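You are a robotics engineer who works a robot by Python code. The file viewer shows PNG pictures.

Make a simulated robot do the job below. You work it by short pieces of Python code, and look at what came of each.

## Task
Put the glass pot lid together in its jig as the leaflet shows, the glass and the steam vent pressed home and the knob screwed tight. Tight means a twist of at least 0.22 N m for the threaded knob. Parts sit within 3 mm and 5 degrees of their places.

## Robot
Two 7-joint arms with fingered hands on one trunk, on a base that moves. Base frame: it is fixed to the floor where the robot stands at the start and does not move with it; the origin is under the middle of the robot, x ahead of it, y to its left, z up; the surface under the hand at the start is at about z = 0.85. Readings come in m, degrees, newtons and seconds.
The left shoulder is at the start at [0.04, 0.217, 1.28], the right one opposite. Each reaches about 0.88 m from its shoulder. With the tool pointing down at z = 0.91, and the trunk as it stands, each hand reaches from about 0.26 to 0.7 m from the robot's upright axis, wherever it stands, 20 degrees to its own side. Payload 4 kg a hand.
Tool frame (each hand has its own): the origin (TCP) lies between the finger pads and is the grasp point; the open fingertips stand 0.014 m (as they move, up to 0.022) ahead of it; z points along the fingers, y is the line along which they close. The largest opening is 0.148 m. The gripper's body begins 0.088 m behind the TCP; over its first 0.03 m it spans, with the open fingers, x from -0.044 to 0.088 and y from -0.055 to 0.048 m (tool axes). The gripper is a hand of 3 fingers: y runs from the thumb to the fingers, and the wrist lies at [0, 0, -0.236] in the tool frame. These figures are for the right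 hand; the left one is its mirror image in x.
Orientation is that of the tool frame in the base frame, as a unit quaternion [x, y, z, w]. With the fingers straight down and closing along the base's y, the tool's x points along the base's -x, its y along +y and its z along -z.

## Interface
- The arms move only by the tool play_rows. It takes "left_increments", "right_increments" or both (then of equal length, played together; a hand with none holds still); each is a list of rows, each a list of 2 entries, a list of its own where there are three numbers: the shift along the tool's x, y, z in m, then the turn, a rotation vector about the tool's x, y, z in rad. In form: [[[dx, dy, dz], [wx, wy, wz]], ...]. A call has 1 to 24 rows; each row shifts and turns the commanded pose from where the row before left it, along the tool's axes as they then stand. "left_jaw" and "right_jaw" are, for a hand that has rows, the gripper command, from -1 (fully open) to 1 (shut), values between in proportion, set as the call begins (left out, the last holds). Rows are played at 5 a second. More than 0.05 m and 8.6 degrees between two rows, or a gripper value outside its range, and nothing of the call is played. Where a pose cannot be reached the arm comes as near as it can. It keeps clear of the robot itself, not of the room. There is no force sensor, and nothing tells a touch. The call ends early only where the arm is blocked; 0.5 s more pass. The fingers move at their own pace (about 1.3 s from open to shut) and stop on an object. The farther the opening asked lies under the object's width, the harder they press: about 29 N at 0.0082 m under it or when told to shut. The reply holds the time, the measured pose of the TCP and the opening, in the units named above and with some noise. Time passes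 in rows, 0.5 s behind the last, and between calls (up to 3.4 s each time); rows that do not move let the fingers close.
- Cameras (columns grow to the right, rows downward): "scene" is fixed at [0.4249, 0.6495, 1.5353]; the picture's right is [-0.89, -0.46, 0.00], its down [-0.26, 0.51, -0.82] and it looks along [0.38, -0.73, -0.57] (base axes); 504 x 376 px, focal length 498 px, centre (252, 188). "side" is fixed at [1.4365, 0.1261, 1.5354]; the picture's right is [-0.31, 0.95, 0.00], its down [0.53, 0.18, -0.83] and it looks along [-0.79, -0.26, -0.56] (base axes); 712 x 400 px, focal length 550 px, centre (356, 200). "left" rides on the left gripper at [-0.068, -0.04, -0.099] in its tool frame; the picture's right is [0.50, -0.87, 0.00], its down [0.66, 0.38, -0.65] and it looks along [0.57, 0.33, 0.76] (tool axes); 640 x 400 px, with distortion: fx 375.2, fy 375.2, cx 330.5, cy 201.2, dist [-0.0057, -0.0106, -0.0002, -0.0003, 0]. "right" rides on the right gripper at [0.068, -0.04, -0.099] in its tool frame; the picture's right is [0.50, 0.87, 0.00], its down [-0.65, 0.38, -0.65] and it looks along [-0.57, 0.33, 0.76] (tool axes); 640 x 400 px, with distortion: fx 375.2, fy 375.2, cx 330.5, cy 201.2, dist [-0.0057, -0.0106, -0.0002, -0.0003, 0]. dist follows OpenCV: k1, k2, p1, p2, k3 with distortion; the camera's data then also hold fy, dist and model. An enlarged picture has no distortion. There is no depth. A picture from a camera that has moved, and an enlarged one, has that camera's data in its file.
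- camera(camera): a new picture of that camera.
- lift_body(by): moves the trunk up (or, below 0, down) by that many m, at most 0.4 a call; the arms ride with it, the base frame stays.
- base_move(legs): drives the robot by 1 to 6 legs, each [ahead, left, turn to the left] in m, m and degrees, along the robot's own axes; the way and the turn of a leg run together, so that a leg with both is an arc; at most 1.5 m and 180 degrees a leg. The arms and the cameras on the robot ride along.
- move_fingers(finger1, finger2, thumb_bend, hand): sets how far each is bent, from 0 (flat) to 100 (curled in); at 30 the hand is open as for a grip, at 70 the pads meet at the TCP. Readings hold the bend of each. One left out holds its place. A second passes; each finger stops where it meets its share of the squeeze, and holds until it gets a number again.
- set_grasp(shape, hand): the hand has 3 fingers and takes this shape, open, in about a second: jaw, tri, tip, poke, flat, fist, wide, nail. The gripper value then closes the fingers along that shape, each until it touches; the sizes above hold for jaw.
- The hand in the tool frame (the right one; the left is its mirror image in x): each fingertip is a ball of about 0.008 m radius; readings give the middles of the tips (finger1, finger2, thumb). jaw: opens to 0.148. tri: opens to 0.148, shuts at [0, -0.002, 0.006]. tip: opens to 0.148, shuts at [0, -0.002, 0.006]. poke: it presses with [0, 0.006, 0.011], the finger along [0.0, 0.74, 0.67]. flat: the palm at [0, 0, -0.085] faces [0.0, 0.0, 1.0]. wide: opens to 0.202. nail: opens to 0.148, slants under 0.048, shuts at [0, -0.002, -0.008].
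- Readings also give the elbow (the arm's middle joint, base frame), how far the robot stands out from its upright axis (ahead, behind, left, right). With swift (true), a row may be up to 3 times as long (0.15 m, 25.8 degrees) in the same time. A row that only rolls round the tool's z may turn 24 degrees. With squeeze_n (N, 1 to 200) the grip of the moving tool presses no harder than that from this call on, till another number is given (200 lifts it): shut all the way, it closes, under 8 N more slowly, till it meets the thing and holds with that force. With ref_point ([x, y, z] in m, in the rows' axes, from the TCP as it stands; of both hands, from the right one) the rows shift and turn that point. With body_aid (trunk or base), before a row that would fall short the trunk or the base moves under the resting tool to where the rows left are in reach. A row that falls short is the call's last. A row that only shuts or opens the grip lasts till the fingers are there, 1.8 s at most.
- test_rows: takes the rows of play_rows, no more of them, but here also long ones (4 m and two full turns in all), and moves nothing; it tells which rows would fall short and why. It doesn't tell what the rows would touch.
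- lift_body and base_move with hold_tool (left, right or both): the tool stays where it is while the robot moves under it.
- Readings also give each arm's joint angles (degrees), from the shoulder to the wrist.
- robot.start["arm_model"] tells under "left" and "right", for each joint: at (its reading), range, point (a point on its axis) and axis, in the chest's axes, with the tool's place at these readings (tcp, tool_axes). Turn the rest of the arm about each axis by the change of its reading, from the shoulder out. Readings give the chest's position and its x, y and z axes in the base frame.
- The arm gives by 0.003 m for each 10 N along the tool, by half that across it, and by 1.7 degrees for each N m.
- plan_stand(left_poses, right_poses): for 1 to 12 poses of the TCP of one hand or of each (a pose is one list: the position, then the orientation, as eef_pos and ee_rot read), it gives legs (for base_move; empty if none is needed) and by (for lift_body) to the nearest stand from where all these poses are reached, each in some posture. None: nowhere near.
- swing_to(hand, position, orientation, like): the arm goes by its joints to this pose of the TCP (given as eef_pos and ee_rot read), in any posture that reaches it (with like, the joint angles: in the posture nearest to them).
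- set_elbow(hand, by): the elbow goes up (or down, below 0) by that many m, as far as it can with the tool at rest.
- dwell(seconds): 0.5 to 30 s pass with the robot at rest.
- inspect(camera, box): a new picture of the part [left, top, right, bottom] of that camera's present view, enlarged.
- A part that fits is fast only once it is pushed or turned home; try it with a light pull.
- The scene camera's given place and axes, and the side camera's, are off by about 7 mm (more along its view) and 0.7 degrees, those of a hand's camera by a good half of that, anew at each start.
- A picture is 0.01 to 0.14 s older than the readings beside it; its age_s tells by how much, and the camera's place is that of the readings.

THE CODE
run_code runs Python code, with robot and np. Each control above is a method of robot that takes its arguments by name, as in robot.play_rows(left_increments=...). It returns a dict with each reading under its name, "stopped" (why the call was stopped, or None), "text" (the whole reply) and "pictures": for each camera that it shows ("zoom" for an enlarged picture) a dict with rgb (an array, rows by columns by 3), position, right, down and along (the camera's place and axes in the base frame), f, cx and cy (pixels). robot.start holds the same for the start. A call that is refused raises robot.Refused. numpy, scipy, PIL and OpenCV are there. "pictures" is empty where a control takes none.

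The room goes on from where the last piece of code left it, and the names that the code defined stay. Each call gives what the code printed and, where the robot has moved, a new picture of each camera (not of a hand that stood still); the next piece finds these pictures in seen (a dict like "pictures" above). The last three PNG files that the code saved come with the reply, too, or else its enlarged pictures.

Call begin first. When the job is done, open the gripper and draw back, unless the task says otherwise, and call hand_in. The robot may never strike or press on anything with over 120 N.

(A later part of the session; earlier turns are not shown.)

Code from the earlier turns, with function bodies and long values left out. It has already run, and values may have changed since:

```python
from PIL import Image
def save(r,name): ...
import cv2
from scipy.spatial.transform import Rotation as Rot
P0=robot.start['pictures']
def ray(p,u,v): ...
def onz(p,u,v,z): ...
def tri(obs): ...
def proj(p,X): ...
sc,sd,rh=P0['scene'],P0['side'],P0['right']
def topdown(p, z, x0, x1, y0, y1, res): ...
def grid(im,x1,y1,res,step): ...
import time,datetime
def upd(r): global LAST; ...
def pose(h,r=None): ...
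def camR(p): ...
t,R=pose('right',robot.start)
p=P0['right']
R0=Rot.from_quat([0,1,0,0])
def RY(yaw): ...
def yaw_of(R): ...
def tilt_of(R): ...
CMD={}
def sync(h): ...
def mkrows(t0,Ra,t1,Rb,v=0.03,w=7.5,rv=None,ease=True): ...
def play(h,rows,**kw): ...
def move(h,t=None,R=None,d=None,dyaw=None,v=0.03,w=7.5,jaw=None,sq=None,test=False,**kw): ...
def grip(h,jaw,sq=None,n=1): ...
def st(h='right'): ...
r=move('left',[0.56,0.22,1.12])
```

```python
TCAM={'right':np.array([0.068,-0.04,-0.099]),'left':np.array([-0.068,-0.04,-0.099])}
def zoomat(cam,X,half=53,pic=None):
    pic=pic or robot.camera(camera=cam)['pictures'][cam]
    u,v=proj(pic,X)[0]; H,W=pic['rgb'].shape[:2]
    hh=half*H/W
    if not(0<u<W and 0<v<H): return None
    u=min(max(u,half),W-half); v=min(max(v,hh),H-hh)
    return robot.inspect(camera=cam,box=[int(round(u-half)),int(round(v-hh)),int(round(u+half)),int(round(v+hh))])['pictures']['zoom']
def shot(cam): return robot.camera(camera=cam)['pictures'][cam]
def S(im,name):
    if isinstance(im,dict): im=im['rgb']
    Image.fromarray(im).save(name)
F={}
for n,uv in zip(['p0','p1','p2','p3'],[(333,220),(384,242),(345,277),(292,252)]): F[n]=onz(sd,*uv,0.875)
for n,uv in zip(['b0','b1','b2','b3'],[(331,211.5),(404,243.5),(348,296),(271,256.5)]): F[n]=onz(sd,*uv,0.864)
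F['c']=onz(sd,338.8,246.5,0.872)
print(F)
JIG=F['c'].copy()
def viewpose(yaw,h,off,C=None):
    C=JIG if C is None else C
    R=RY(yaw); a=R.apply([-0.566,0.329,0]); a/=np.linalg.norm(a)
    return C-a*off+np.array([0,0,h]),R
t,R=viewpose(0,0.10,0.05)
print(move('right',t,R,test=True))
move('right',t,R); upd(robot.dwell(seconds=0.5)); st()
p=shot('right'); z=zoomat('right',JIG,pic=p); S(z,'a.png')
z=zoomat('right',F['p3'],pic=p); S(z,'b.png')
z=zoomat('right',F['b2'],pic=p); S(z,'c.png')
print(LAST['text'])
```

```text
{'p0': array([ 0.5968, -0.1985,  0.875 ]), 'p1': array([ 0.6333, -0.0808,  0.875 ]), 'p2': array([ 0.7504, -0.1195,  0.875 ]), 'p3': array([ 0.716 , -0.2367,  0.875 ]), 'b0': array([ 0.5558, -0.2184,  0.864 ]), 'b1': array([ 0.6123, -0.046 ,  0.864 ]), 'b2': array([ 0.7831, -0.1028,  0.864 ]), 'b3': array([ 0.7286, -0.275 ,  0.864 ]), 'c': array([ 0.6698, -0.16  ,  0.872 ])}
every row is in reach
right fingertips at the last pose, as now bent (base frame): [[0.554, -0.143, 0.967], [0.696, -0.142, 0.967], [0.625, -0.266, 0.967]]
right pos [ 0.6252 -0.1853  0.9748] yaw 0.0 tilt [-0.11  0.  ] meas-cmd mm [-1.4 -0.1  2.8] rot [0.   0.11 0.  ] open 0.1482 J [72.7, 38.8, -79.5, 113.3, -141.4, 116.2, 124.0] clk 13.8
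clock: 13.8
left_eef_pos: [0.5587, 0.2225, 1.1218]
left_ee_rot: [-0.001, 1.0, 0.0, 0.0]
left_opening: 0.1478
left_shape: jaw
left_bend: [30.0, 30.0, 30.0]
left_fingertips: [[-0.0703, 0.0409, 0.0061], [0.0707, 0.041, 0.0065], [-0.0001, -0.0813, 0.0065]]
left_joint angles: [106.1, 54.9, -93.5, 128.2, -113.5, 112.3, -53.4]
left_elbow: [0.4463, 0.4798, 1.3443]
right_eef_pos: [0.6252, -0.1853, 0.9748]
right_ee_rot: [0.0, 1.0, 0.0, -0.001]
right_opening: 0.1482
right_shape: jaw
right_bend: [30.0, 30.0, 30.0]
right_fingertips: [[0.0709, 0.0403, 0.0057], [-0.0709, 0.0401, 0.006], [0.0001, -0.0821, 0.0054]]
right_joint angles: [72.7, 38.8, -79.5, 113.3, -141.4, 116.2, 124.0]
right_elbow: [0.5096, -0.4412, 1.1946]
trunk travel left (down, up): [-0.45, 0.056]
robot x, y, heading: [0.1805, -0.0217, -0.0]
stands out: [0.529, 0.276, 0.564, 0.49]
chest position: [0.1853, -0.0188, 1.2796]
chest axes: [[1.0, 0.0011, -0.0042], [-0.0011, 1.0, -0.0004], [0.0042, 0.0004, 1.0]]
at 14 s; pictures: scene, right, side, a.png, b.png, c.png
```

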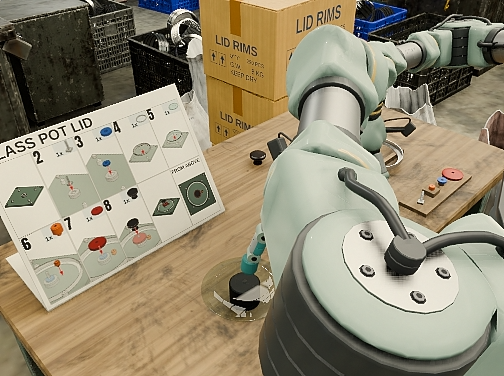

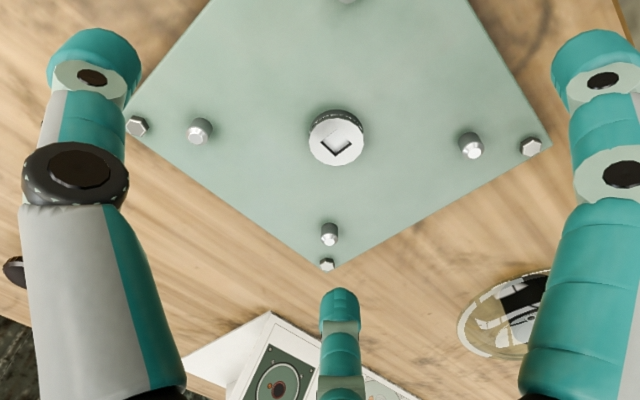

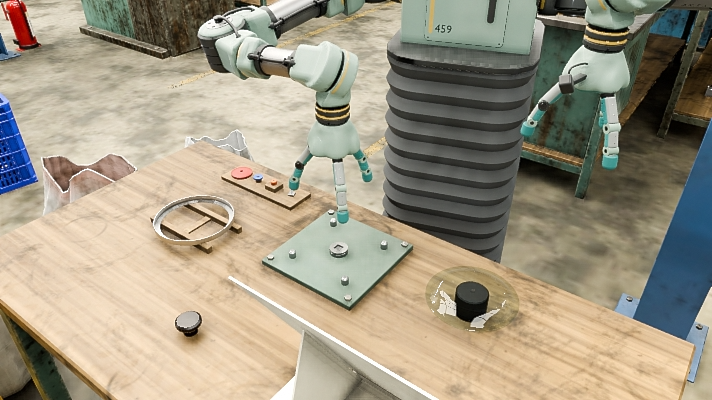

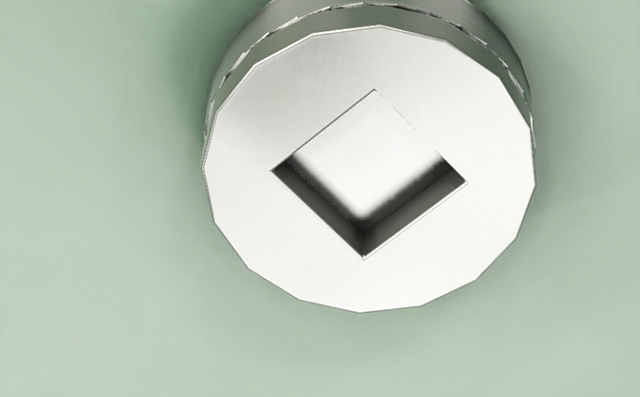

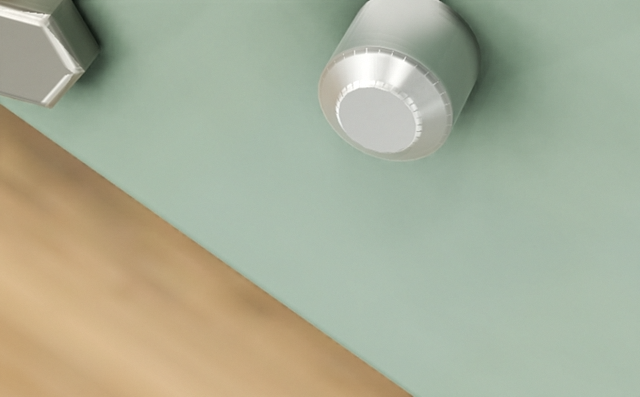

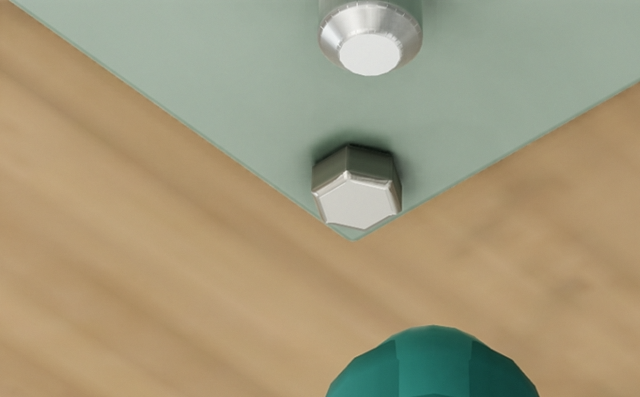

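```python
F0={k:v+np.array([-0.007,-0.001,0]) for k,v in F.items()}
JIG=F0['c'].copy()
VIEWS=[]
def record(cam,feats,tag=''):
    r=upd(robot.dwell(seconds=0.5)); p=shot(cam)
    zs={}
    for k,X in feats.items():
        z=zoomat(cam,X,pic=p)
        if z is not None: zs[k]=z
    V=dict(cam=cam,r=r,full=p,z=zs,cmd=CMD[cam],tag=tag); VIEWS.append(V); return V
t0=time.time()
record('right',F0)
for yaw,h,off in [(-30,0.06,0.02),(45,0.13,0.06),(90,0.07,0.02),(135,0.13,0.06),(180,0.07,0.02)]:
    t,R=viewpose(yaw,h,off)
    tx=move('right',t,R,test=True)
    if not tx.startswith('every'): print(yaw,tx); continue
    move('right',t,R); V=record('right',F0); st(); print(list(V['z']),time.time()-t0)
S(np.vstack([np.hstack([V['full']['rgb'] for V in VIEWS[i:i+2]]) for i in (0,2,4)]),'a.png')
```

```text
right pos [ 0.6415 -0.1593  0.9327] yaw -29.9 tilt [-0.19  0.17] meas-cmd mm [-1.3  1.8  0.7] rot [0.17 0.19 0.09] open 0.1482 J [65.1, 33.2, -75.2, 106.8, -149.7, 118.3, 149.8] clk 16.5
['p1', 'p2', 'p3', 'b1', 'b2', 'b3', 'c'] 24.722075939178467
right pos [ 0.6462 -0.2163  1.0039] yaw 45.3 tilt [-0.26  0.02] meas-cmd mm [-1.2  2.7  1.9] rot [0.02 0.26 0.28] open 0.1482 J [82.5, 42.8, -86.7, 110.0, -131.1, 109.6, 76.6] clk 20.1
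['p0', 'p1', 'p2', 'p3', 'b1', 'b2', 'c'] 39.655304193496704
right pos [ 0.6701 -0.1777  0.944 ] yaw 89.8 tilt [-0.16  0.  ] meas-cmd mm [-2.8  0.6  2. ] rot [ 0.    0.16 -0.24] open 0.1482 J [81.1, 34.7, -95.1, 100.9, -128.9, 97.6, 37.7] clk 22.5
['p0', 'p1', 'p2', 'b0', 'b1', 'b2', 'c'] 53.970314025878906
right pos [ 0.7201 -0.1751  1.0026] yaw 135.0 tilt [-0.32  0.13] meas-cmd mm [-0.7  1.3  0.6] rot [ 0.13  0.32 -0.03] open 0.1482 J [92.1, 30.8, -100.5, 90.3, -117.4, 96.4, -15.0] clk 25.4
['p0', 'p1', 'p2', 'p3', 'b0', 'b1', 'c'] 70.43942499160767
right pos [ 0.6784 -0.1489  0.9435] yaw 180.0 tilt [-0.11 -0.11] meas-cmd mm [-1.7  2.1  1.5] rot [-0.11  0.11 -0.  ] open 0.1482 J [88.9, 29.0, -106.9, 97.8, -118.8, 86.8, -45.7] clk 28.1
['p0', 'p1', 'p3', 'b0', 'b1', 'b3', 'c'] 87.50787663459778
at 28 s; pictures: scene, right, side, a.png
```

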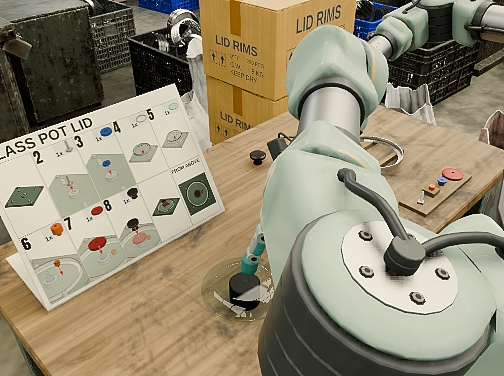

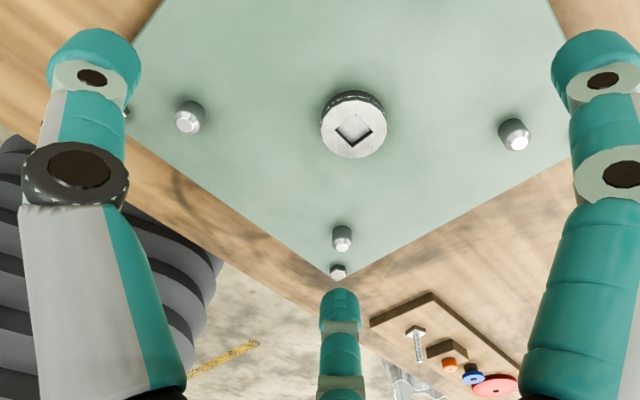

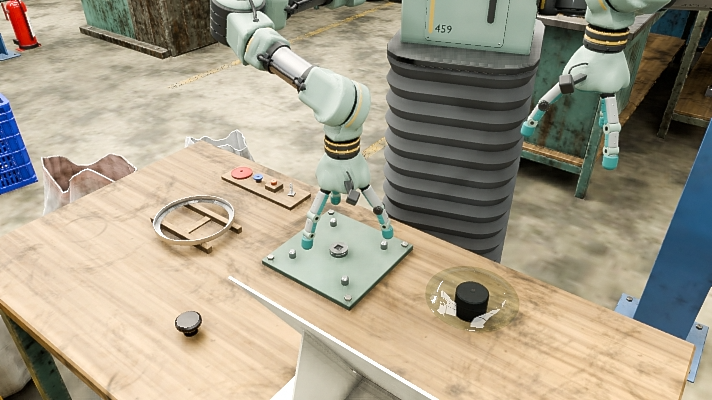

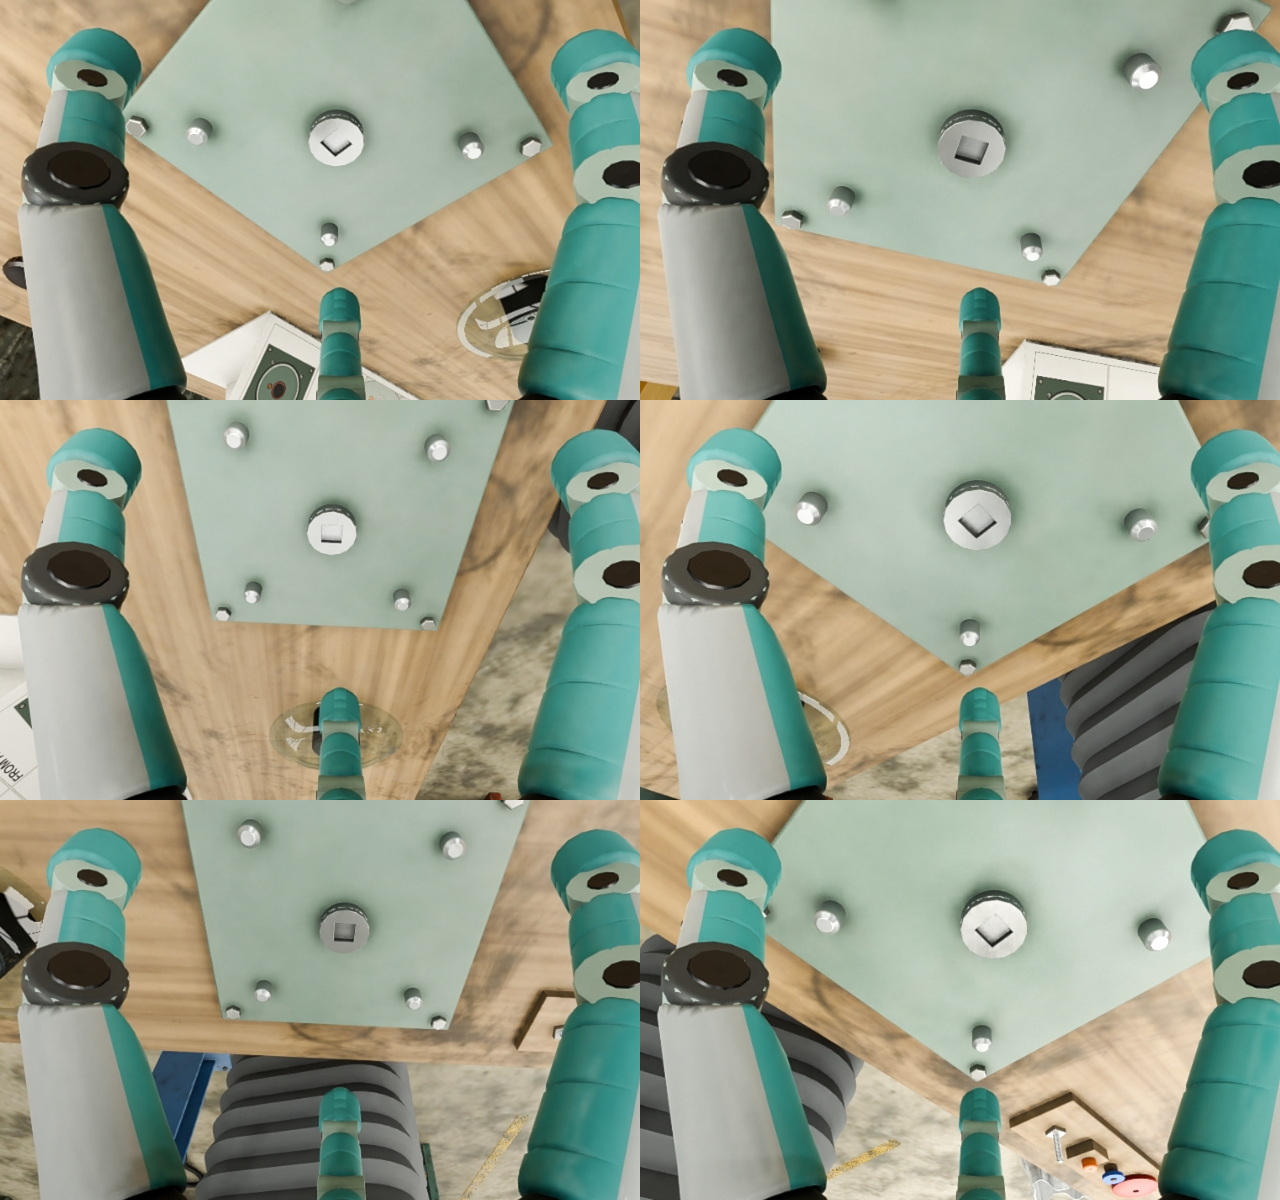

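```python
Fp={k:F0[k] for k in ['p0','p1','p2','p3','c']}
def tilted(yaw,tilt,dist,C=None):
    C=JIG if C is None else C
    R=RY(yaw); ax=R.apply([0.5,0.866,0])
    R=Rot.from_rotvec(ax*np.radians(tilt))*R
    along=R.apply([-0.566,0.329,0.756])
    return C-along*dist-R.apply(TCAM['right']),R
for t,R in [viewpose(225,0.10,0.04),tilted(150,20,0.25),tilted(100,-15,0.27),tilted(45,25,0.24),viewpose(20,0.16,0.10)]:
    print(t,R.apply([-0.566,0.329,0.756]))
    tx=move('right',t,R,test=True)
    if not tx.startswith('every'): print(tx); continue
    move('right',t,R); V=record('right',Fp); st(); print(list(V['z']))
def rect(p,C,half=0.012,res=0.0001):
    return topdown(p,C[2],C[0]-half,C[0]+half-1e-9,C[1]-half,C[1]+half-1e-9,res)
def mosaic(ims,n):
    h=max(i.shape[0] for i in ims);w=max(i.shape[1] for i in ims)
    out=np.zeros((h*((len(ims)+n-1)//n),w*n,3),np.uint8)
    for k,i in enumerate(ims): out[k//n*h:k//n*h+i.shape[0],k%n*w:k%n*w+i.shape[1]]=i
    return out
ims=[]
for k in ['p0','p1','p2','p3']:
    for V in VIEWS: ims.append(rect(V['z'][k],F0[k],0.012,0.0002) if k in V['z'] else np.zeros((120,120,3),np.uint8))
S(mosaic(ims,len(VIEWS)),'a.png')
S(mosaic([rect(V['z']['c'],F0['c'],0.025,0.0002) for V in VIEWS],4),'b.png')
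```

```text
[ 0.673  -0.1224  0.972 ] [-0.1676 -0.6329 -0.756 ]
right pos [ 0.672  -0.1198  0.9729] yaw -134.8 tilt [-0.19  0.17] meas-cmd mm [-1.   2.6  0.9] rot [0.17 0.19 0.18] open 0.1482 J [95.1, 25.1, -110.5, 99.3, -112.5, 84.2, -86.4] clk 30.7
['p0', 'p1', 'p2', 'p3', 'c']
[ 0.7117 -0.1612  0.9856] [-0.3566 -0.0019 -0.9343]
right pos [ 0.7109 -0.1606  0.9865] yaw 148.4 tilt [19.66  0.1 ] meas-cmd mm [-0.8  0.6  0.9] rot [ 0.11 -0.06 -0.  ] open 0.1482 J [88.3, 35.0, -101.2, 111.7, -142.8, 89.8, -4.5] clk 34.3
['p0', 'p1', 'p2', 'p3', 'c']
[ 0.741  -0.2544  0.9482] [-0.5337  0.6331 -0.5608]
right pos [ 0.7392 -0.2537  0.9498] yaw 99.0 tilt [-9.69 11.41] meas-cmd mm [-1.8  0.7  1.6] rot [ 0.04  0.18 -0.08] open 0.1482 J [80.4, 36.0, -91.2, 68.9, -110.4, 99.5, -9.4] clk 37.6
['p0', 'p1', 'p2', 'p3', 'c']
[ 0.6533 -0.1958  0.9798] [ 0.069   0.265  -0.9618]
right pos [ 0.6512 -0.1952  0.9817] yaw 42.8 tilt [ -6.26 -23.35] meas-cmd mm [-2.1  0.6  1.9] rot [0.08 0.12 0.27] open 0.1482 J [88.5, 22.8, -103.3, 96.0, -138.4, 126.4, 73.9] clk 40.8
['p0', 'p1', 'p2', 'p3', 'c']
[ 0.5987 -0.2378  1.032 ] [ 0.4193  0.5027 -0.756 ]
right pos [ 0.5967 -0.2374  1.0331] yaw 20.4 tilt [-0.02  0.11] meas-cmd mm [-2.   0.4  1.1] rot [0.11 0.02 0.39] open 0.1482 J [79.8, 49.0, -78.3, 122.1, -134.2, 119.4, 101.4] clk 43.1
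['p0', 'p1', 'p2', 'p3', 'c']
at 43 s; pictures: scene, right, side, a.png, b.png
```

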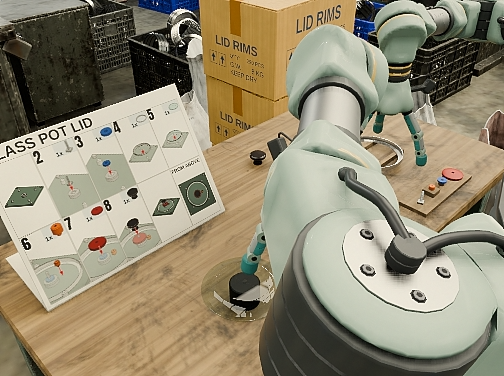

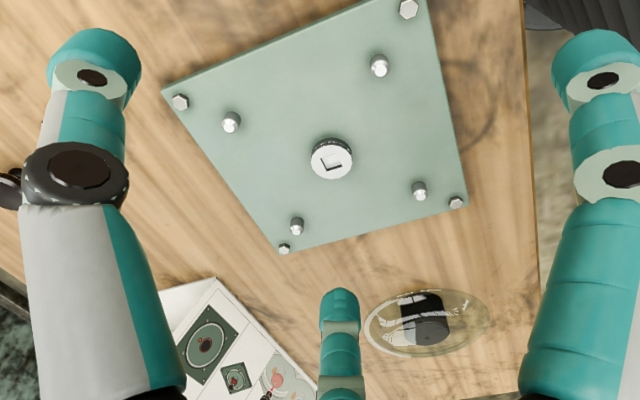

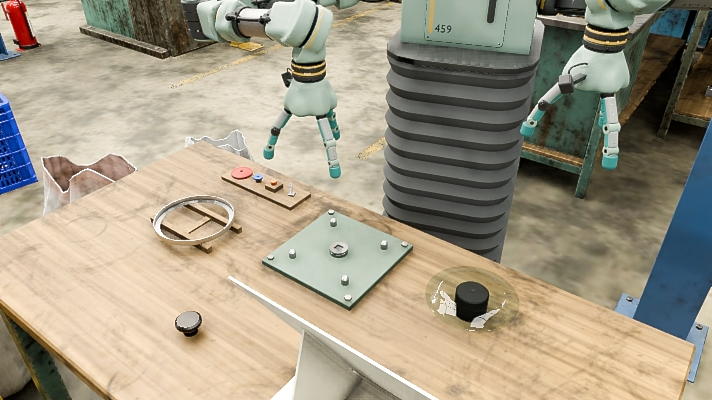

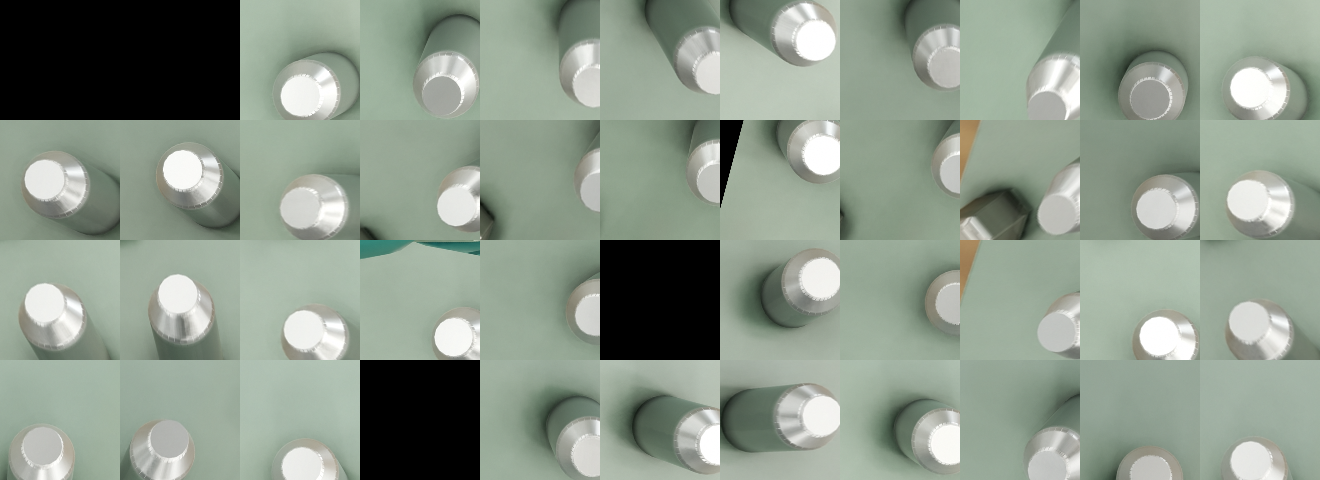

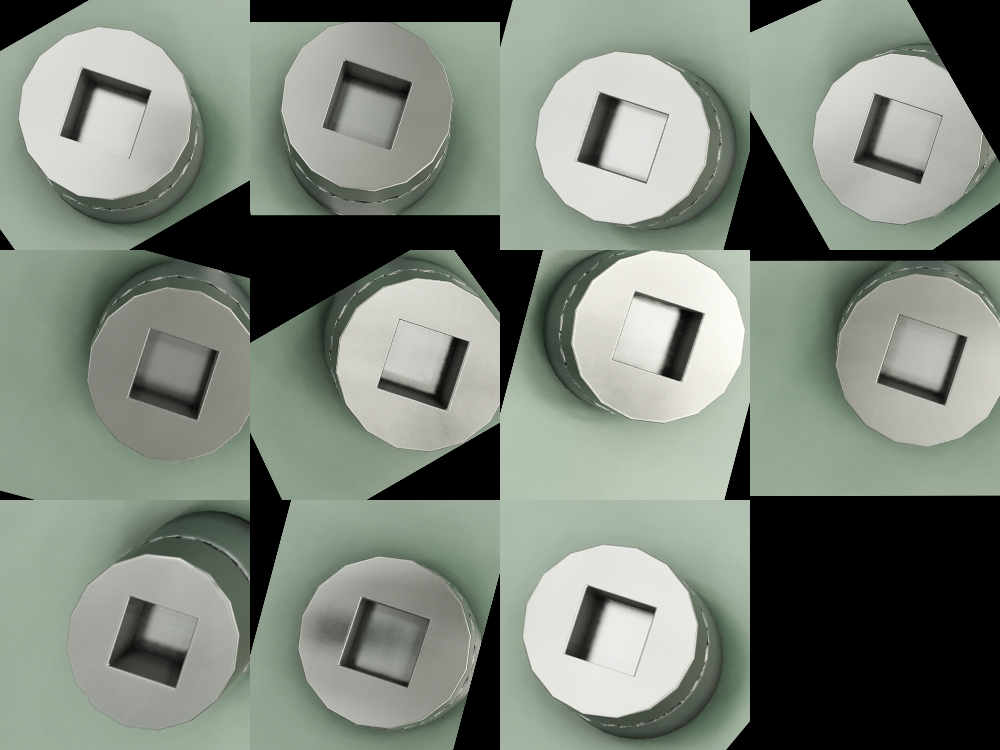

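```python
from scipy.optimize import least_squares, minimize
from scipy import ndimage as ndi
def rect2(p,C,half,res):
    n=int(round(half/res)); g=np.arange(n,-n-1,-1)*res
    X,Y=np.meshgrid(C[0]+g,C[1]+g,indexing='ij')
    uv=proj(p,np.stack([X.ravel(),Y.ravel(),np.full(X.size,C[2])],1)).astype(np.float32)
    U,Vv=uv[:,0].reshape(X.shape),uv[:,1].reshape(X.shape)
    H,W=p['rgb'].shape[:2]
    ok=(U>1)&(U<W-2)&(Vv>1)&(Vv<H-2)
    return cv2.remap(p['rgb'],U,Vv,cv2.INTER_LINEAR,borderMode=cv2.BORDER_REPLICATE),ok,n
def circ_t(r,n=48):
    a=np.arange(n)*2*np.pi/n; N=np.stack([np.cos(a),np.sin(a)],1); return N*r,N
def poly_t(apo,k,ang,m=8,frac=0.8):
    P=[];N=[]
    for i in range(k):
        a=np.radians(ang)+2*np.pi*i/k; nn=np.array([np.cos(a),np.sin(a)]); tt=np.array([-nn[1],nn[0]])
        for s in np.linspace(-frac,frac,m): P.append(nn*apo+tt*s*apo*np.tan(np.pi/k)); N.append(nn)
    return np.array(P),np.array(N)
def match(p,C,tmpl,search=0.012,res=0.0001,sig=1.5,cap=6,flat=None,scale=(0.9,1.1),rot=False):
    P,N=tmpl; rad=np.linalg.norm(P,axis=1).max()
    im,ok,n=rect2(p,C,search+rad*1.15+5*res,res)
    f=im.astype(np.float32)
    gx=-np.stack([ndi.gaussian_filter(f[...,c],sig,order=(1,0)) for c in range(3)],-1)*ok[...,None]
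    gy=-np.stack([ndi.gaussian_filter(f[...,c],sig,order=(0,1)) for c in range(3)],-1)*ok[...,None]
    m=int(search/res); acc=np.zeros((2*m+1,2*m+1),np.float32)
    for (x,y),(a,b) in zip(P,N):
        i=n-int(round(x/res)); j=n-int(round(y/res))
        g=gx[i-m:i+m+1,j-m:j+m+1]*a+gy[i-m:i+m+1,j-m:j+m+1]*b
        acc+=np.tanh(np.sqrt((g*g).mean(-1))/cap)
    acc/=len(P)
    if flat:
        k=int(flat/res); ker=np.hypot(*np.mgrid[-k:k+1,-k:k+1])<=k; ker=ker/ker.sum()
        gm=np.tanh(np.sqrt((gx**2+gy**2).mean(-1))/2)
        acc-=cv2.filter2D(gm,-1,ker.astype(np.float32))[n-m:n+m+1,n-m:n+m+1]
    i,j=np.unravel_index(acc.argmax(),acc.shape)
    def pts(v):
        c,s=np.cos(v[3]*0.02*rot),np.sin(v[3]*0.02*rot); M=np.array([[c,s],[-s,c]])
        return (P@M)*np.clip(1+v[2]*0.02,*scale)/res+v[:2],N@M
    def cost(v):
        Q,NN=pts(v); co=[n-Q[:,0],n-Q[:,1]]
        g=np.stack([ndi.map_coordinates(gx[...,c],co,order=1)*NN[:,0]+ndi.map_coordinates(gy[...,c],co,order=1)*NN[:,1] for c in range(3)],1)
        return -np.tanh(np.sqrt((g*g).mean(-1))/cap/2).mean()
    v0=np.array([m-i,m-j,0,0],float)
    o=minimize(cost,v0,method='Nelder-Mead',options=dict(initial_simplex=np.vstack([v0,v0+np.eye(4)*0.7]),xatol=0.02,fatol=1e-5))
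    X=np.array(C,float)+np.array([o.x[0]*res,o.x[1]*res,0])
    Q,_=pts(o.x); vis=im.copy()
    for x,y in Q: cv2.circle(vis,(int(round(n-y)),int(round(n-x))),1,(255,0,0),-1)
    k=int(rad*1.5/res)+3; ci,cj=int(n-o.x[0]),int(n-o.x[1])
    vis=vis[max(0,ci-k):ci+k,max(0,cj-k):cj+k]
    return dict(X=X,uv=proj(p,X)[0],score=-o.fun,scale=float(np.clip(1+o.x[2]*0.02,*scale)),rot=np.degrees(o.x[3]*0.02*rot),vis=vis)
SQ=poly_t(0.0072,4,-17,16)
ims=[];imc=[]
for V in VIEWS:
    V['obs']={}
    for k in ['p0','p1','p2','p3']:
        if k in V['z']:
            m=match(V['z'][k],F0[k],circ_t(0.0038),search=0.016,flat=0.003,sig=1.2); V['obs'][k]=m; ims.append(m['vis'])
        else: ims.append(np.zeros((10,10,3),np.uint8))
    m=match(V['z']['c'],F0['c'],SQ,search=0.014,rot=True,sig=1.5); V['obs']['c']=m; imc.append(m['vis']); print(m['X'],round(m['scale'],3),round(m['rot'],2),round(m['score'],2))
S(mosaic(ims,8),'a.png'); S(mosaic(imc,4),'b.png')
```

```text
[ 0.6653 -0.157   0.872 ] 0.999 -1.03 0.78
[ 0.6669 -0.1594  0.872 ] 0.996 -1.27 0.83
[ 0.6605 -0.1605  0.872 ] 0.997 -0.78 0.93
[ 0.6602 -0.1655  0.872 ] 1.003 -1.13 0.89
[ 0.6631 -0.1707  0.872 ] 1.009 -1.39 0.83
[ 0.6648 -0.1706  0.872 ] 1.0 -1.13 0.82
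[ 0.6707 -0.1677  0.872 ] 0.996 -1.34 0.8
[ 0.666  -0.1704  0.872 ] 1.007 -1.42 0.87
[ 0.6596 -0.1666  0.872 ] 1.011 -1.06 0.8
[ 0.6594 -0.1629  0.872 ] 1.003 -1.29 0.9
[ 0.6618 -0.158   0.872 ] 1.001 -1.0 0.82
at 43 s; pictures: a.png, b.png
```

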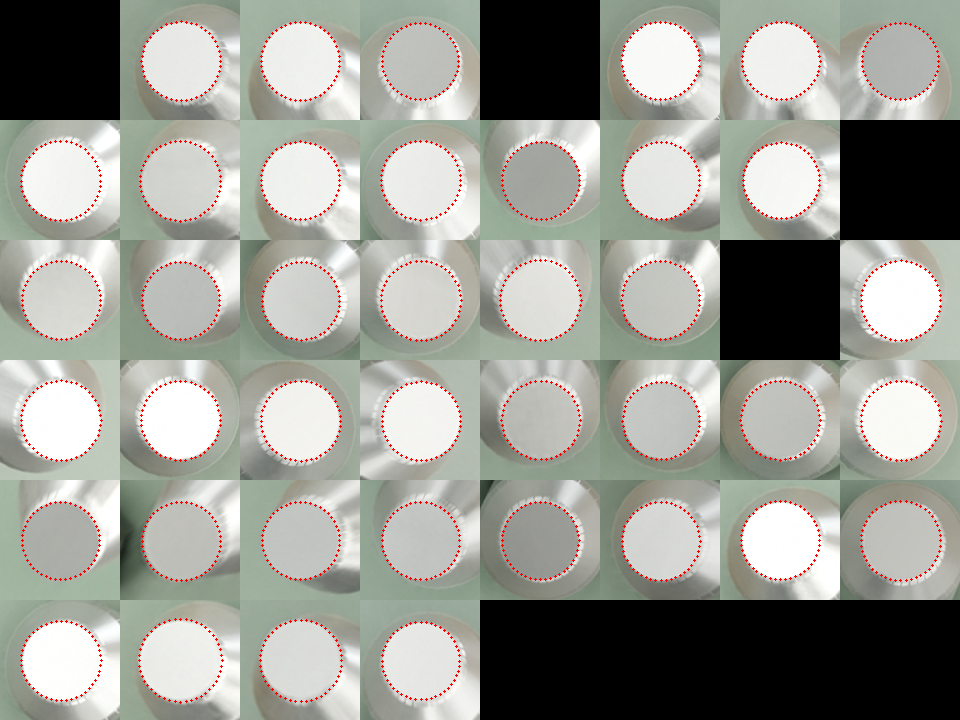

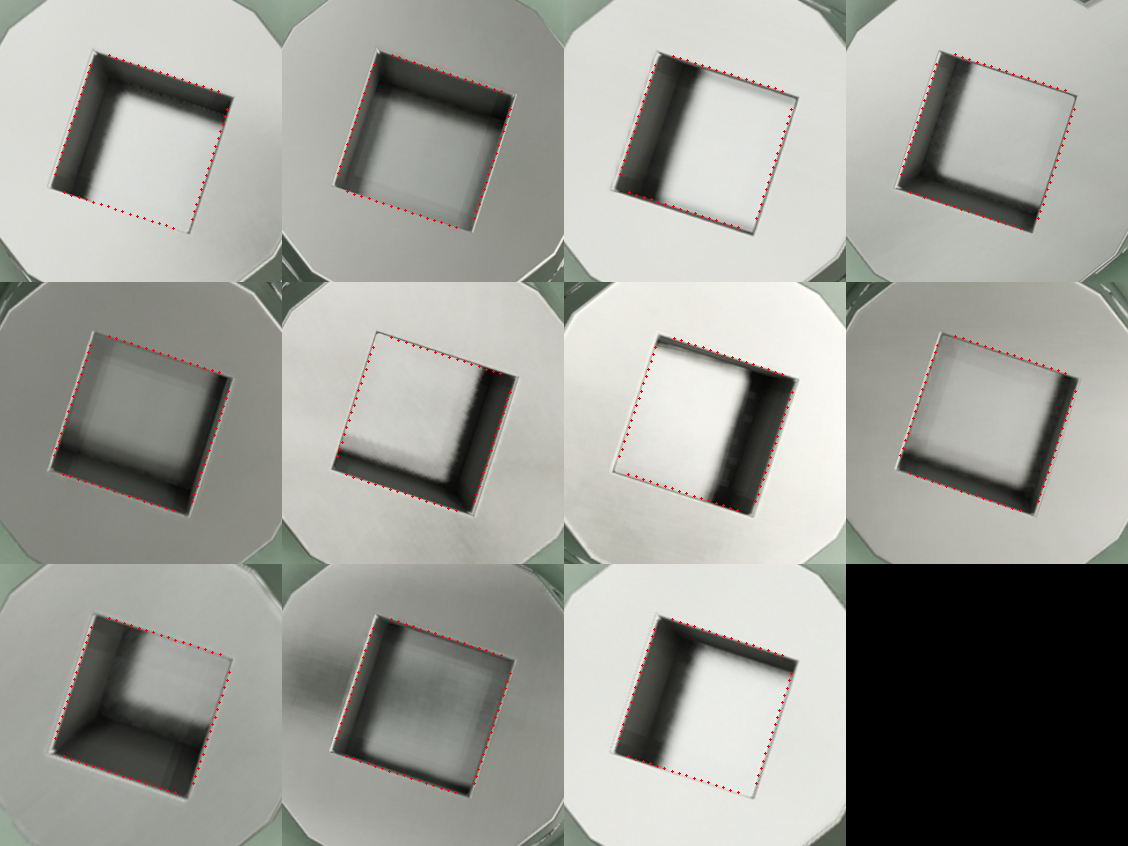

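```python
def nominal(views):
    ts=[];Rs=[]
    for V in views:
        t,R=pose(V['cam'],V['r']); p=V['full']
        ts.append(R.inv().apply(p['position']-t)); Rs.append(R.inv()*Rot.from_matrix(camR(p)))
    Rm=Rot.concatenate(Rs).mean(); ts=np.array(ts)
    print('nom t',ts.mean(0),'sd mm',ts.std(0)*1000,'rot sd',np.degrees(np.std([(x*Rm.inv()).as_rotvec() for x in Rs],0)))
    print(Rm.as_matrix().T)
    return ts.mean(0),Rm
NOM={'right':nominal(VIEWS)}
def toolest(h,r,p):
    t,R=pose(h,r); Rc=Rot.from_matrix(camR(p)); R2=Rc*NOM[h][1].inv(); 
    Rm=Rot.concatenate([R,R2]).mean(); t2=p['position']-Rm.apply(NOM[h][0])
    return (t+t2)/2,Rm,(t,R,t2,R2)
def withpose(p,t,R):
    q=dict(p); M=R.as_matrix(); q['position']=t; q['right'],q['down'],q['along']=M[:,0],M[:,1],M[:,2]; return q
keys=['p0','p1','p2','p3','c']
def BA(views,h,fixF=None):
    TE=[toolest(h,V['r'],V['full']) for V in views]
    def unpack(x):
        tm=NOM[h][0]+x[:3]*1e-3; Rm=Rot.from_rotvec(x[3:6]*1e-3)*NOM[h][1]
        Fs={k:(F0[k]+x[6+3*i:9+3*i]*1e-3 if fixF is None else fixF[k]) for i,k in enumerate(keys)}
        ps=[(TE[i][0]+x[21+6*i:24+6*i]*1e-3,Rot.from_rotvec(x[24+6*i:27+6*i]*1e-3)*TE[i][1]) for i in range(len(views))]
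        return tm,Rm,Fs,ps
    def res(x):
        tm,Rm,Fs,ps=unpack(x); out=[]
        for V,(t,R) in zip(views,ps):
            for k,m in V['obs'].items():
                out+=list((proj(withpose(V['z'][k],t+R.apply(tm),R*Rm),Fs[k])[0]-m['uv'])/0.8)
        nv=len(views); d=x[21:].reshape(nv,6)
        out+=list((d[:,:3]/0.45).ravel())+list((d[:,3:]/1.5).ravel())+list(x[:3]/5)+list(x[3:6]/10)+list(x[6:21]/1000)
        return np.array(out)
    o=least_squares(res,np.zeros(21+6*len(views)))
    tm,Rm,Fs,ps=unpack(o.x); nobs=sum(len(V['obs']) for V in views)*2
    sd=np.sqrt(np.diag(np.linalg.inv(o.jac.T@o.jac)))
    print('pix rms',o.fun[:nobs].std()*0.8,'mount d',o.x[:6],'sd',sd[:6]); print('feat sd',sd[6:9])
    for i,(t,R) in enumerate(ps):
        e=TE[i][2]; print('eef-true',((e[0]-t)*1000).round(1),np.degrees((e[1]*R.inv()).as_rotvec()).round(2),'cam-true',((e[2]-t)*1000).round(1),np.degrees((e[3]*R.inv()).as_rotvec()).round(2),'cmd-true',((views[i]['cmd'][0]-t)*1000).round(1),np.degrees((views[i]['cmd'][1]*R.inv()).as_rotvec()).round(2))
    return tm,Rm,Fs,ps
tm,Rm,FJ,ps=BA(VIEWS,'right'); MOUNT={'right':(tm,Rm)}
print(tm,FJ)
print('pins centre',np.mean([FJ[k] for k in keys[:4]],0),[np.linalg.norm((FJ[k]-FJ['c'])[:2]) for k in keys[:4]],[np.degrees(np.arctan2(*(FJ[k]-FJ['c'])[1::-1])) for k in keys[:4]])
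```

```text
nom t [ 0.0681 -0.0395 -0.0993] sd mm [0.7096 0.664  0.8455] rot sd [0.0563 0.0837 0.0747]
[[ 0.5     0.866   0.0003]
 [-0.6554  0.3786 -0.6535]
 [-0.5661  0.3266  0.7569]]
pix rms 0.42615112686748785 mount d [ 3.1187 -4.3714 -6.9359 14.8578 -6.923   4.0785] sd [0.5042 0.4638 1.0001 0.7587 0.7606 2.9434]
feat sd [0.3312 0.3009 0.7919]
eef-true [-0.5 -0.7  0.9] [-0.03 -0.01 -0.07] cam-true [0.6 0.7 0.1] [ 0.07 -0.02 -0.05] cmd-true [ 1.  -0.7 -1.9] [-0.03 -0.12 -0.07]
eef-true [ 0.1  0.1 -1. ] [-0.03  0.06 -0.05] cam-true [-0.7 -0.5 -0.3] [ 0.03 -0.03 -0.03] cmd-true [ 1.4 -1.7 -1.7] [-0.2  -0.13 -0.14]
eef-true [0.1 0.8 0.1] [-0.04  0.    0.09] cam-true [ 0.  -0.5  0.3] [ 0.05 -0.06 -0.05] cmd-true [ 1.3 -1.9 -1.8] [-0.06 -0.25 -0.2 ]
eef-true [-0.5 -0.6 -0.2] [-0.08  0.01 -0.07] cam-true [-0.1  0.  -1.4] [ 0.   -0.01 -0.04] cmd-true [ 2.3 -1.2 -2.2] [-0.08 -0.16  0.17]
eef-true [ 0.4  0.6 -0.1] [ 0.03 -0.   -0.09] cam-true [ 0.9 -0.7  0.1] [-0.03 -0.08 -0.07] cmd-true [ 1.1 -0.7 -0.7] [-0.11 -0.32 -0.06]
eef-true [-0.3  0.3 -0.1] [ 0.   -0.08  0.05] cam-true [-0.7  0.1  1.7] [-0.01 -0.01  0.15] cmd-true [ 1.4 -1.7 -1.6] [ 0.12 -0.19  0.05]
eef-true [-0.  -0.1 -0.6] [ 0.01 -0.01  0.03] cam-true [-0.  -0.  -0.1] [0.03 0.07 0.  ] cmd-true [ 1.  -2.7 -1.5] [-0.16 -0.2  -0.15]
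eef-true [ 0.1 -0.1  0.2] [-0.08 -0.06 -0.01] cam-true [ 0.2 -0.4 -0.7] [ 0.03 -0.03 -0.03] cmd-true [ 0.9 -0.7 -0.8] [-0.19  0.01 -0.01]
eef-true [-0.2 -0.5 -0.4] [ 0.04  0.09 -0.1 ] cam-true [0.2 0.5 0.1] [-0.05  0.07  0.06] cmd-true [ 1.6 -1.2 -2. ] [ 0.   -0.09 -0.01]
eef-true [0.  0.2 1.1] [ 0.14 -0.    0.08] cam-true [-0.5 -0.   0. ] [0.04 0.03 0.05] cmd-true [ 2.1 -0.4 -0.8] [ 0.06 -0.12 -0.19]
eef-true [0.6 0.6 0.1] [ 0.03 -0.1   0.12] cam-true [0.4 0.3 0.3] [-0.05 -0.    0.03] cmd-true [ 2.6  0.2 -1. ] [-0.09 -0.12 -0.28]
[ 0.0712 -0.0439 -0.1062] {'p0': array([ 0.5867, -0.2043,  0.8772]), 'p1': array([ 0.6256, -0.0852,  0.8772]), 'p2': array([ 0.7447, -0.1242,  0.8774]), 'p3': array([ 0.7057, -0.2433,  0.8775]), 'c': array([ 0.6658, -0.1644,  0.8738])}
pins centre [ 0.6657 -0.1643  0.8773] [np.float64(0.08865084089161601), np.float64(0.08873080753405688), np.float64(0.08850757835894302), np.float64(0.0884383706487138)] [np.float64(-153.1932659789923), np.float64(116.91168179731365), np.float64(26.962196397763158), np.float64(-63.15271100617746)]
at 43 s; pictures: none, as the robot has not moved
```

```python
def cal(h,p,r=None,tool=None):
    if tool is None: tool=toolest(h,r or LAST,p)[:2]
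    t,R=tool; tm,Rm=MOUNT[h]
    q=withpose(p,t+R.apply(tm),R*Rm); q['tool']=tool; return q
def intool(h,p): return withpose(p,*MOUNT[h])
def drawtips(p,h,r=None):
    r=r or LAST; q=intool(h,p); im=p['rgb'].copy(); qn=withpose(p,*NOM[h])
    for qq,col in ((q,(255,0,0)),(qn,(0,0,255))):
      for X in r[h+'_fingertips']:
        u,v=proj(qq,X)[0]; dist=np.linalg.norm(np.array(X)-qq['position'])
        cv2.circle(im,(int(u),int(v)),int(0.008/dist*p['f']),col,1); cv2.circle(im,(int(u),int(v)),2,col,-1)
    return im
def zbox(cam,box): return robot.inspect(camera=cam,box=box)['pictures']['zoom']
r=grip('right',0.6); upd(robot.dwell(seconds=0.5)); print(LAST['right_opening'],LAST['right_fingertips'],LAST['right_bend'])
S(drawtips(shot('right'),'right'),'a.png')
r=grip('right',1,sq=10); upd(robot.dwell(seconds=0.5)); print(LAST['right_opening'],LAST['right_fingertips'],LAST['right_bend'])
S(drawtips(zbox('right',[230,120,430,245]),'right'),'b.png')
S(zbox('side',[250,80,370,190]),'c.png')
```

```text
0.0295 [[0.0194, 0.0108, 0.0057], [-0.0197, 0.0119, 0.0055], [0.0003, -0.0228, 0.0057]] [62.0, 62.0, 62.0]
0.0 [[0.006, 0.0036, 0.0054], [-0.0065, 0.0042, 0.006], [-0.0007, -0.0059, 0.0063]] [70.0, 70.0, 70.0]
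at 48 s; pictures: scene, right, side, a.png, b.png, c.png
```

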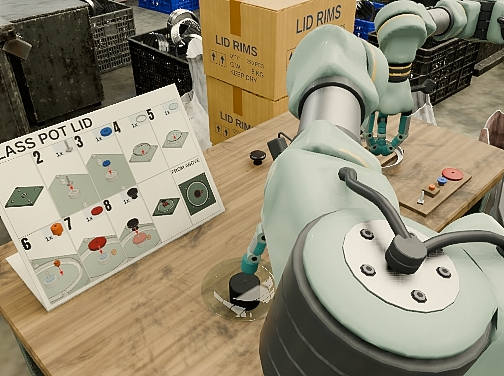

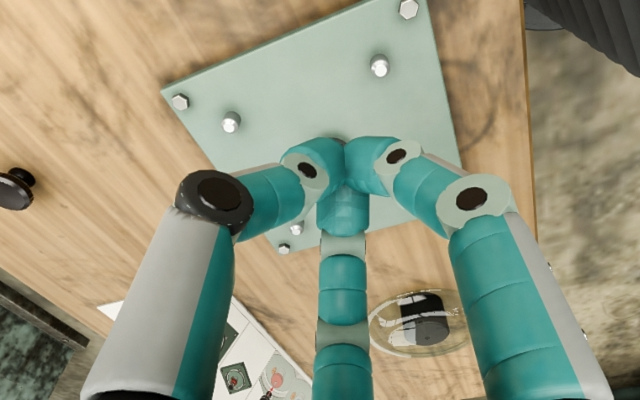

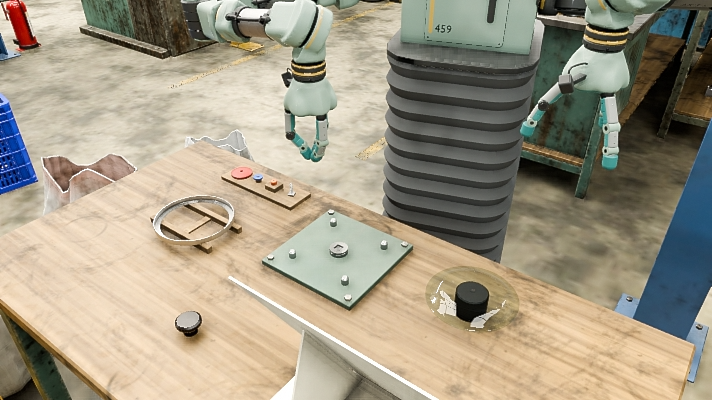

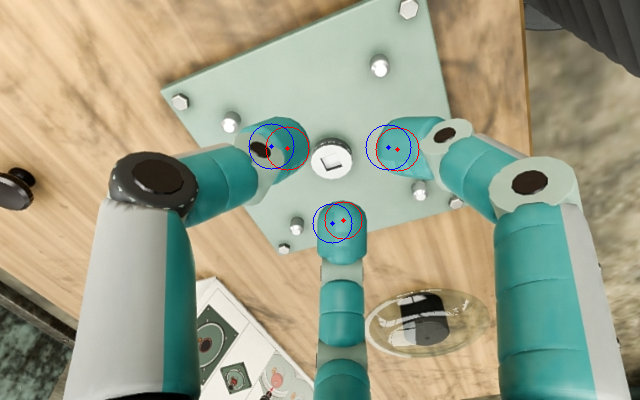

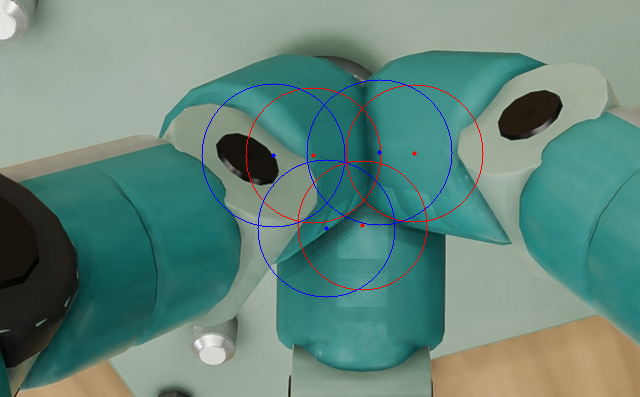

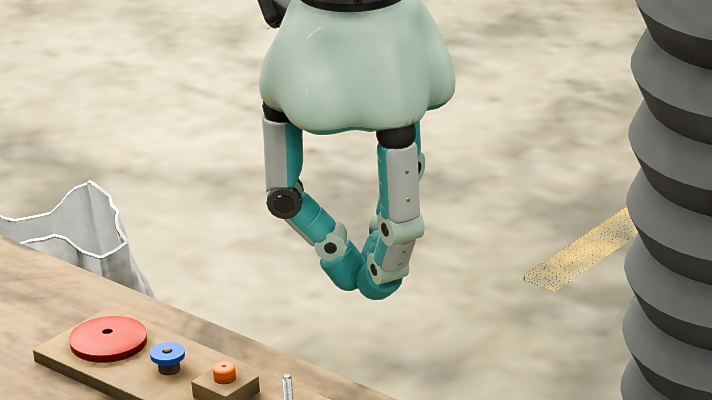

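```python
JIG=FJ['c'].copy()
TP={'screw':np.array([0.512,-0.332,0.875]),'vent':np.array([0.497,-0.379,0.878]),'blue':np.array([0.480,-0.433,0.872]),'red':np.array([0.463,-0.486,0.865])}
grip('right',-1,sq=200)
TV=[]
C=np.array([0.488,-0.405,0.87])
for yaw,h,off in [(-30,0.11,0.04),(45,0.12,0.05),(130,0.11,0.04)]:
    t,R=viewpose(yaw,h,off,C)
    tx=move('right',t,R,test=True)
    if not tx.startswith('every'): print(yaw,tx); continue
    move('right',t,R); V=record('right',TP,'tray'); VIEWS.pop(); TV.append(V); st(); print(list(V['z']))
for i,V in enumerate(TV): S(mosaic([V['z'][k]['rgb'] for k in V['z']],2),'abc'[i]+'.png')
```

```text
right pos [ 0.4454 -0.4044  0.9808] yaw -29.9 tilt [-0.19  0.17] meas-cmd mm [-2.6  0.7  0.8] rot [0.17 0.19 0.09] open 0.1479 J [54.3, 89.4, -69.7, 140.3, -131.3, 96.4, 142.5] clk 53.2
['screw', 'vent', 'blue', 'red']
right pos [ 0.4738 -0.4539  0.9886] yaw 45.0 tilt [-0.11 -0.04] meas-cmd mm [-1.4 -0.6 -1.4] rot [-0.04  0.11  0.03] open 0.1479 J [53.1, 91.7, -65.6, 130.1, -126.3, 95.5, 55.4] clk 56.6
['screw', 'vent', 'blue']
right pos [ 0.5248 -0.4168  0.9823] yaw 130.1 tilt [-0.06  0.15] meas-cmd mm [-0.8  1.8  2.3] rot [0.15 0.06 0.1 ] open 0.1479 J [57.0, 80.0, -65.7, 125.5, -131.9, 104.2, -28.2] clk 60.5
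['screw', 'vent', 'blue', 'red']
at 61 s; pictures: scene, right, side, a.png, b.png, c.png
```

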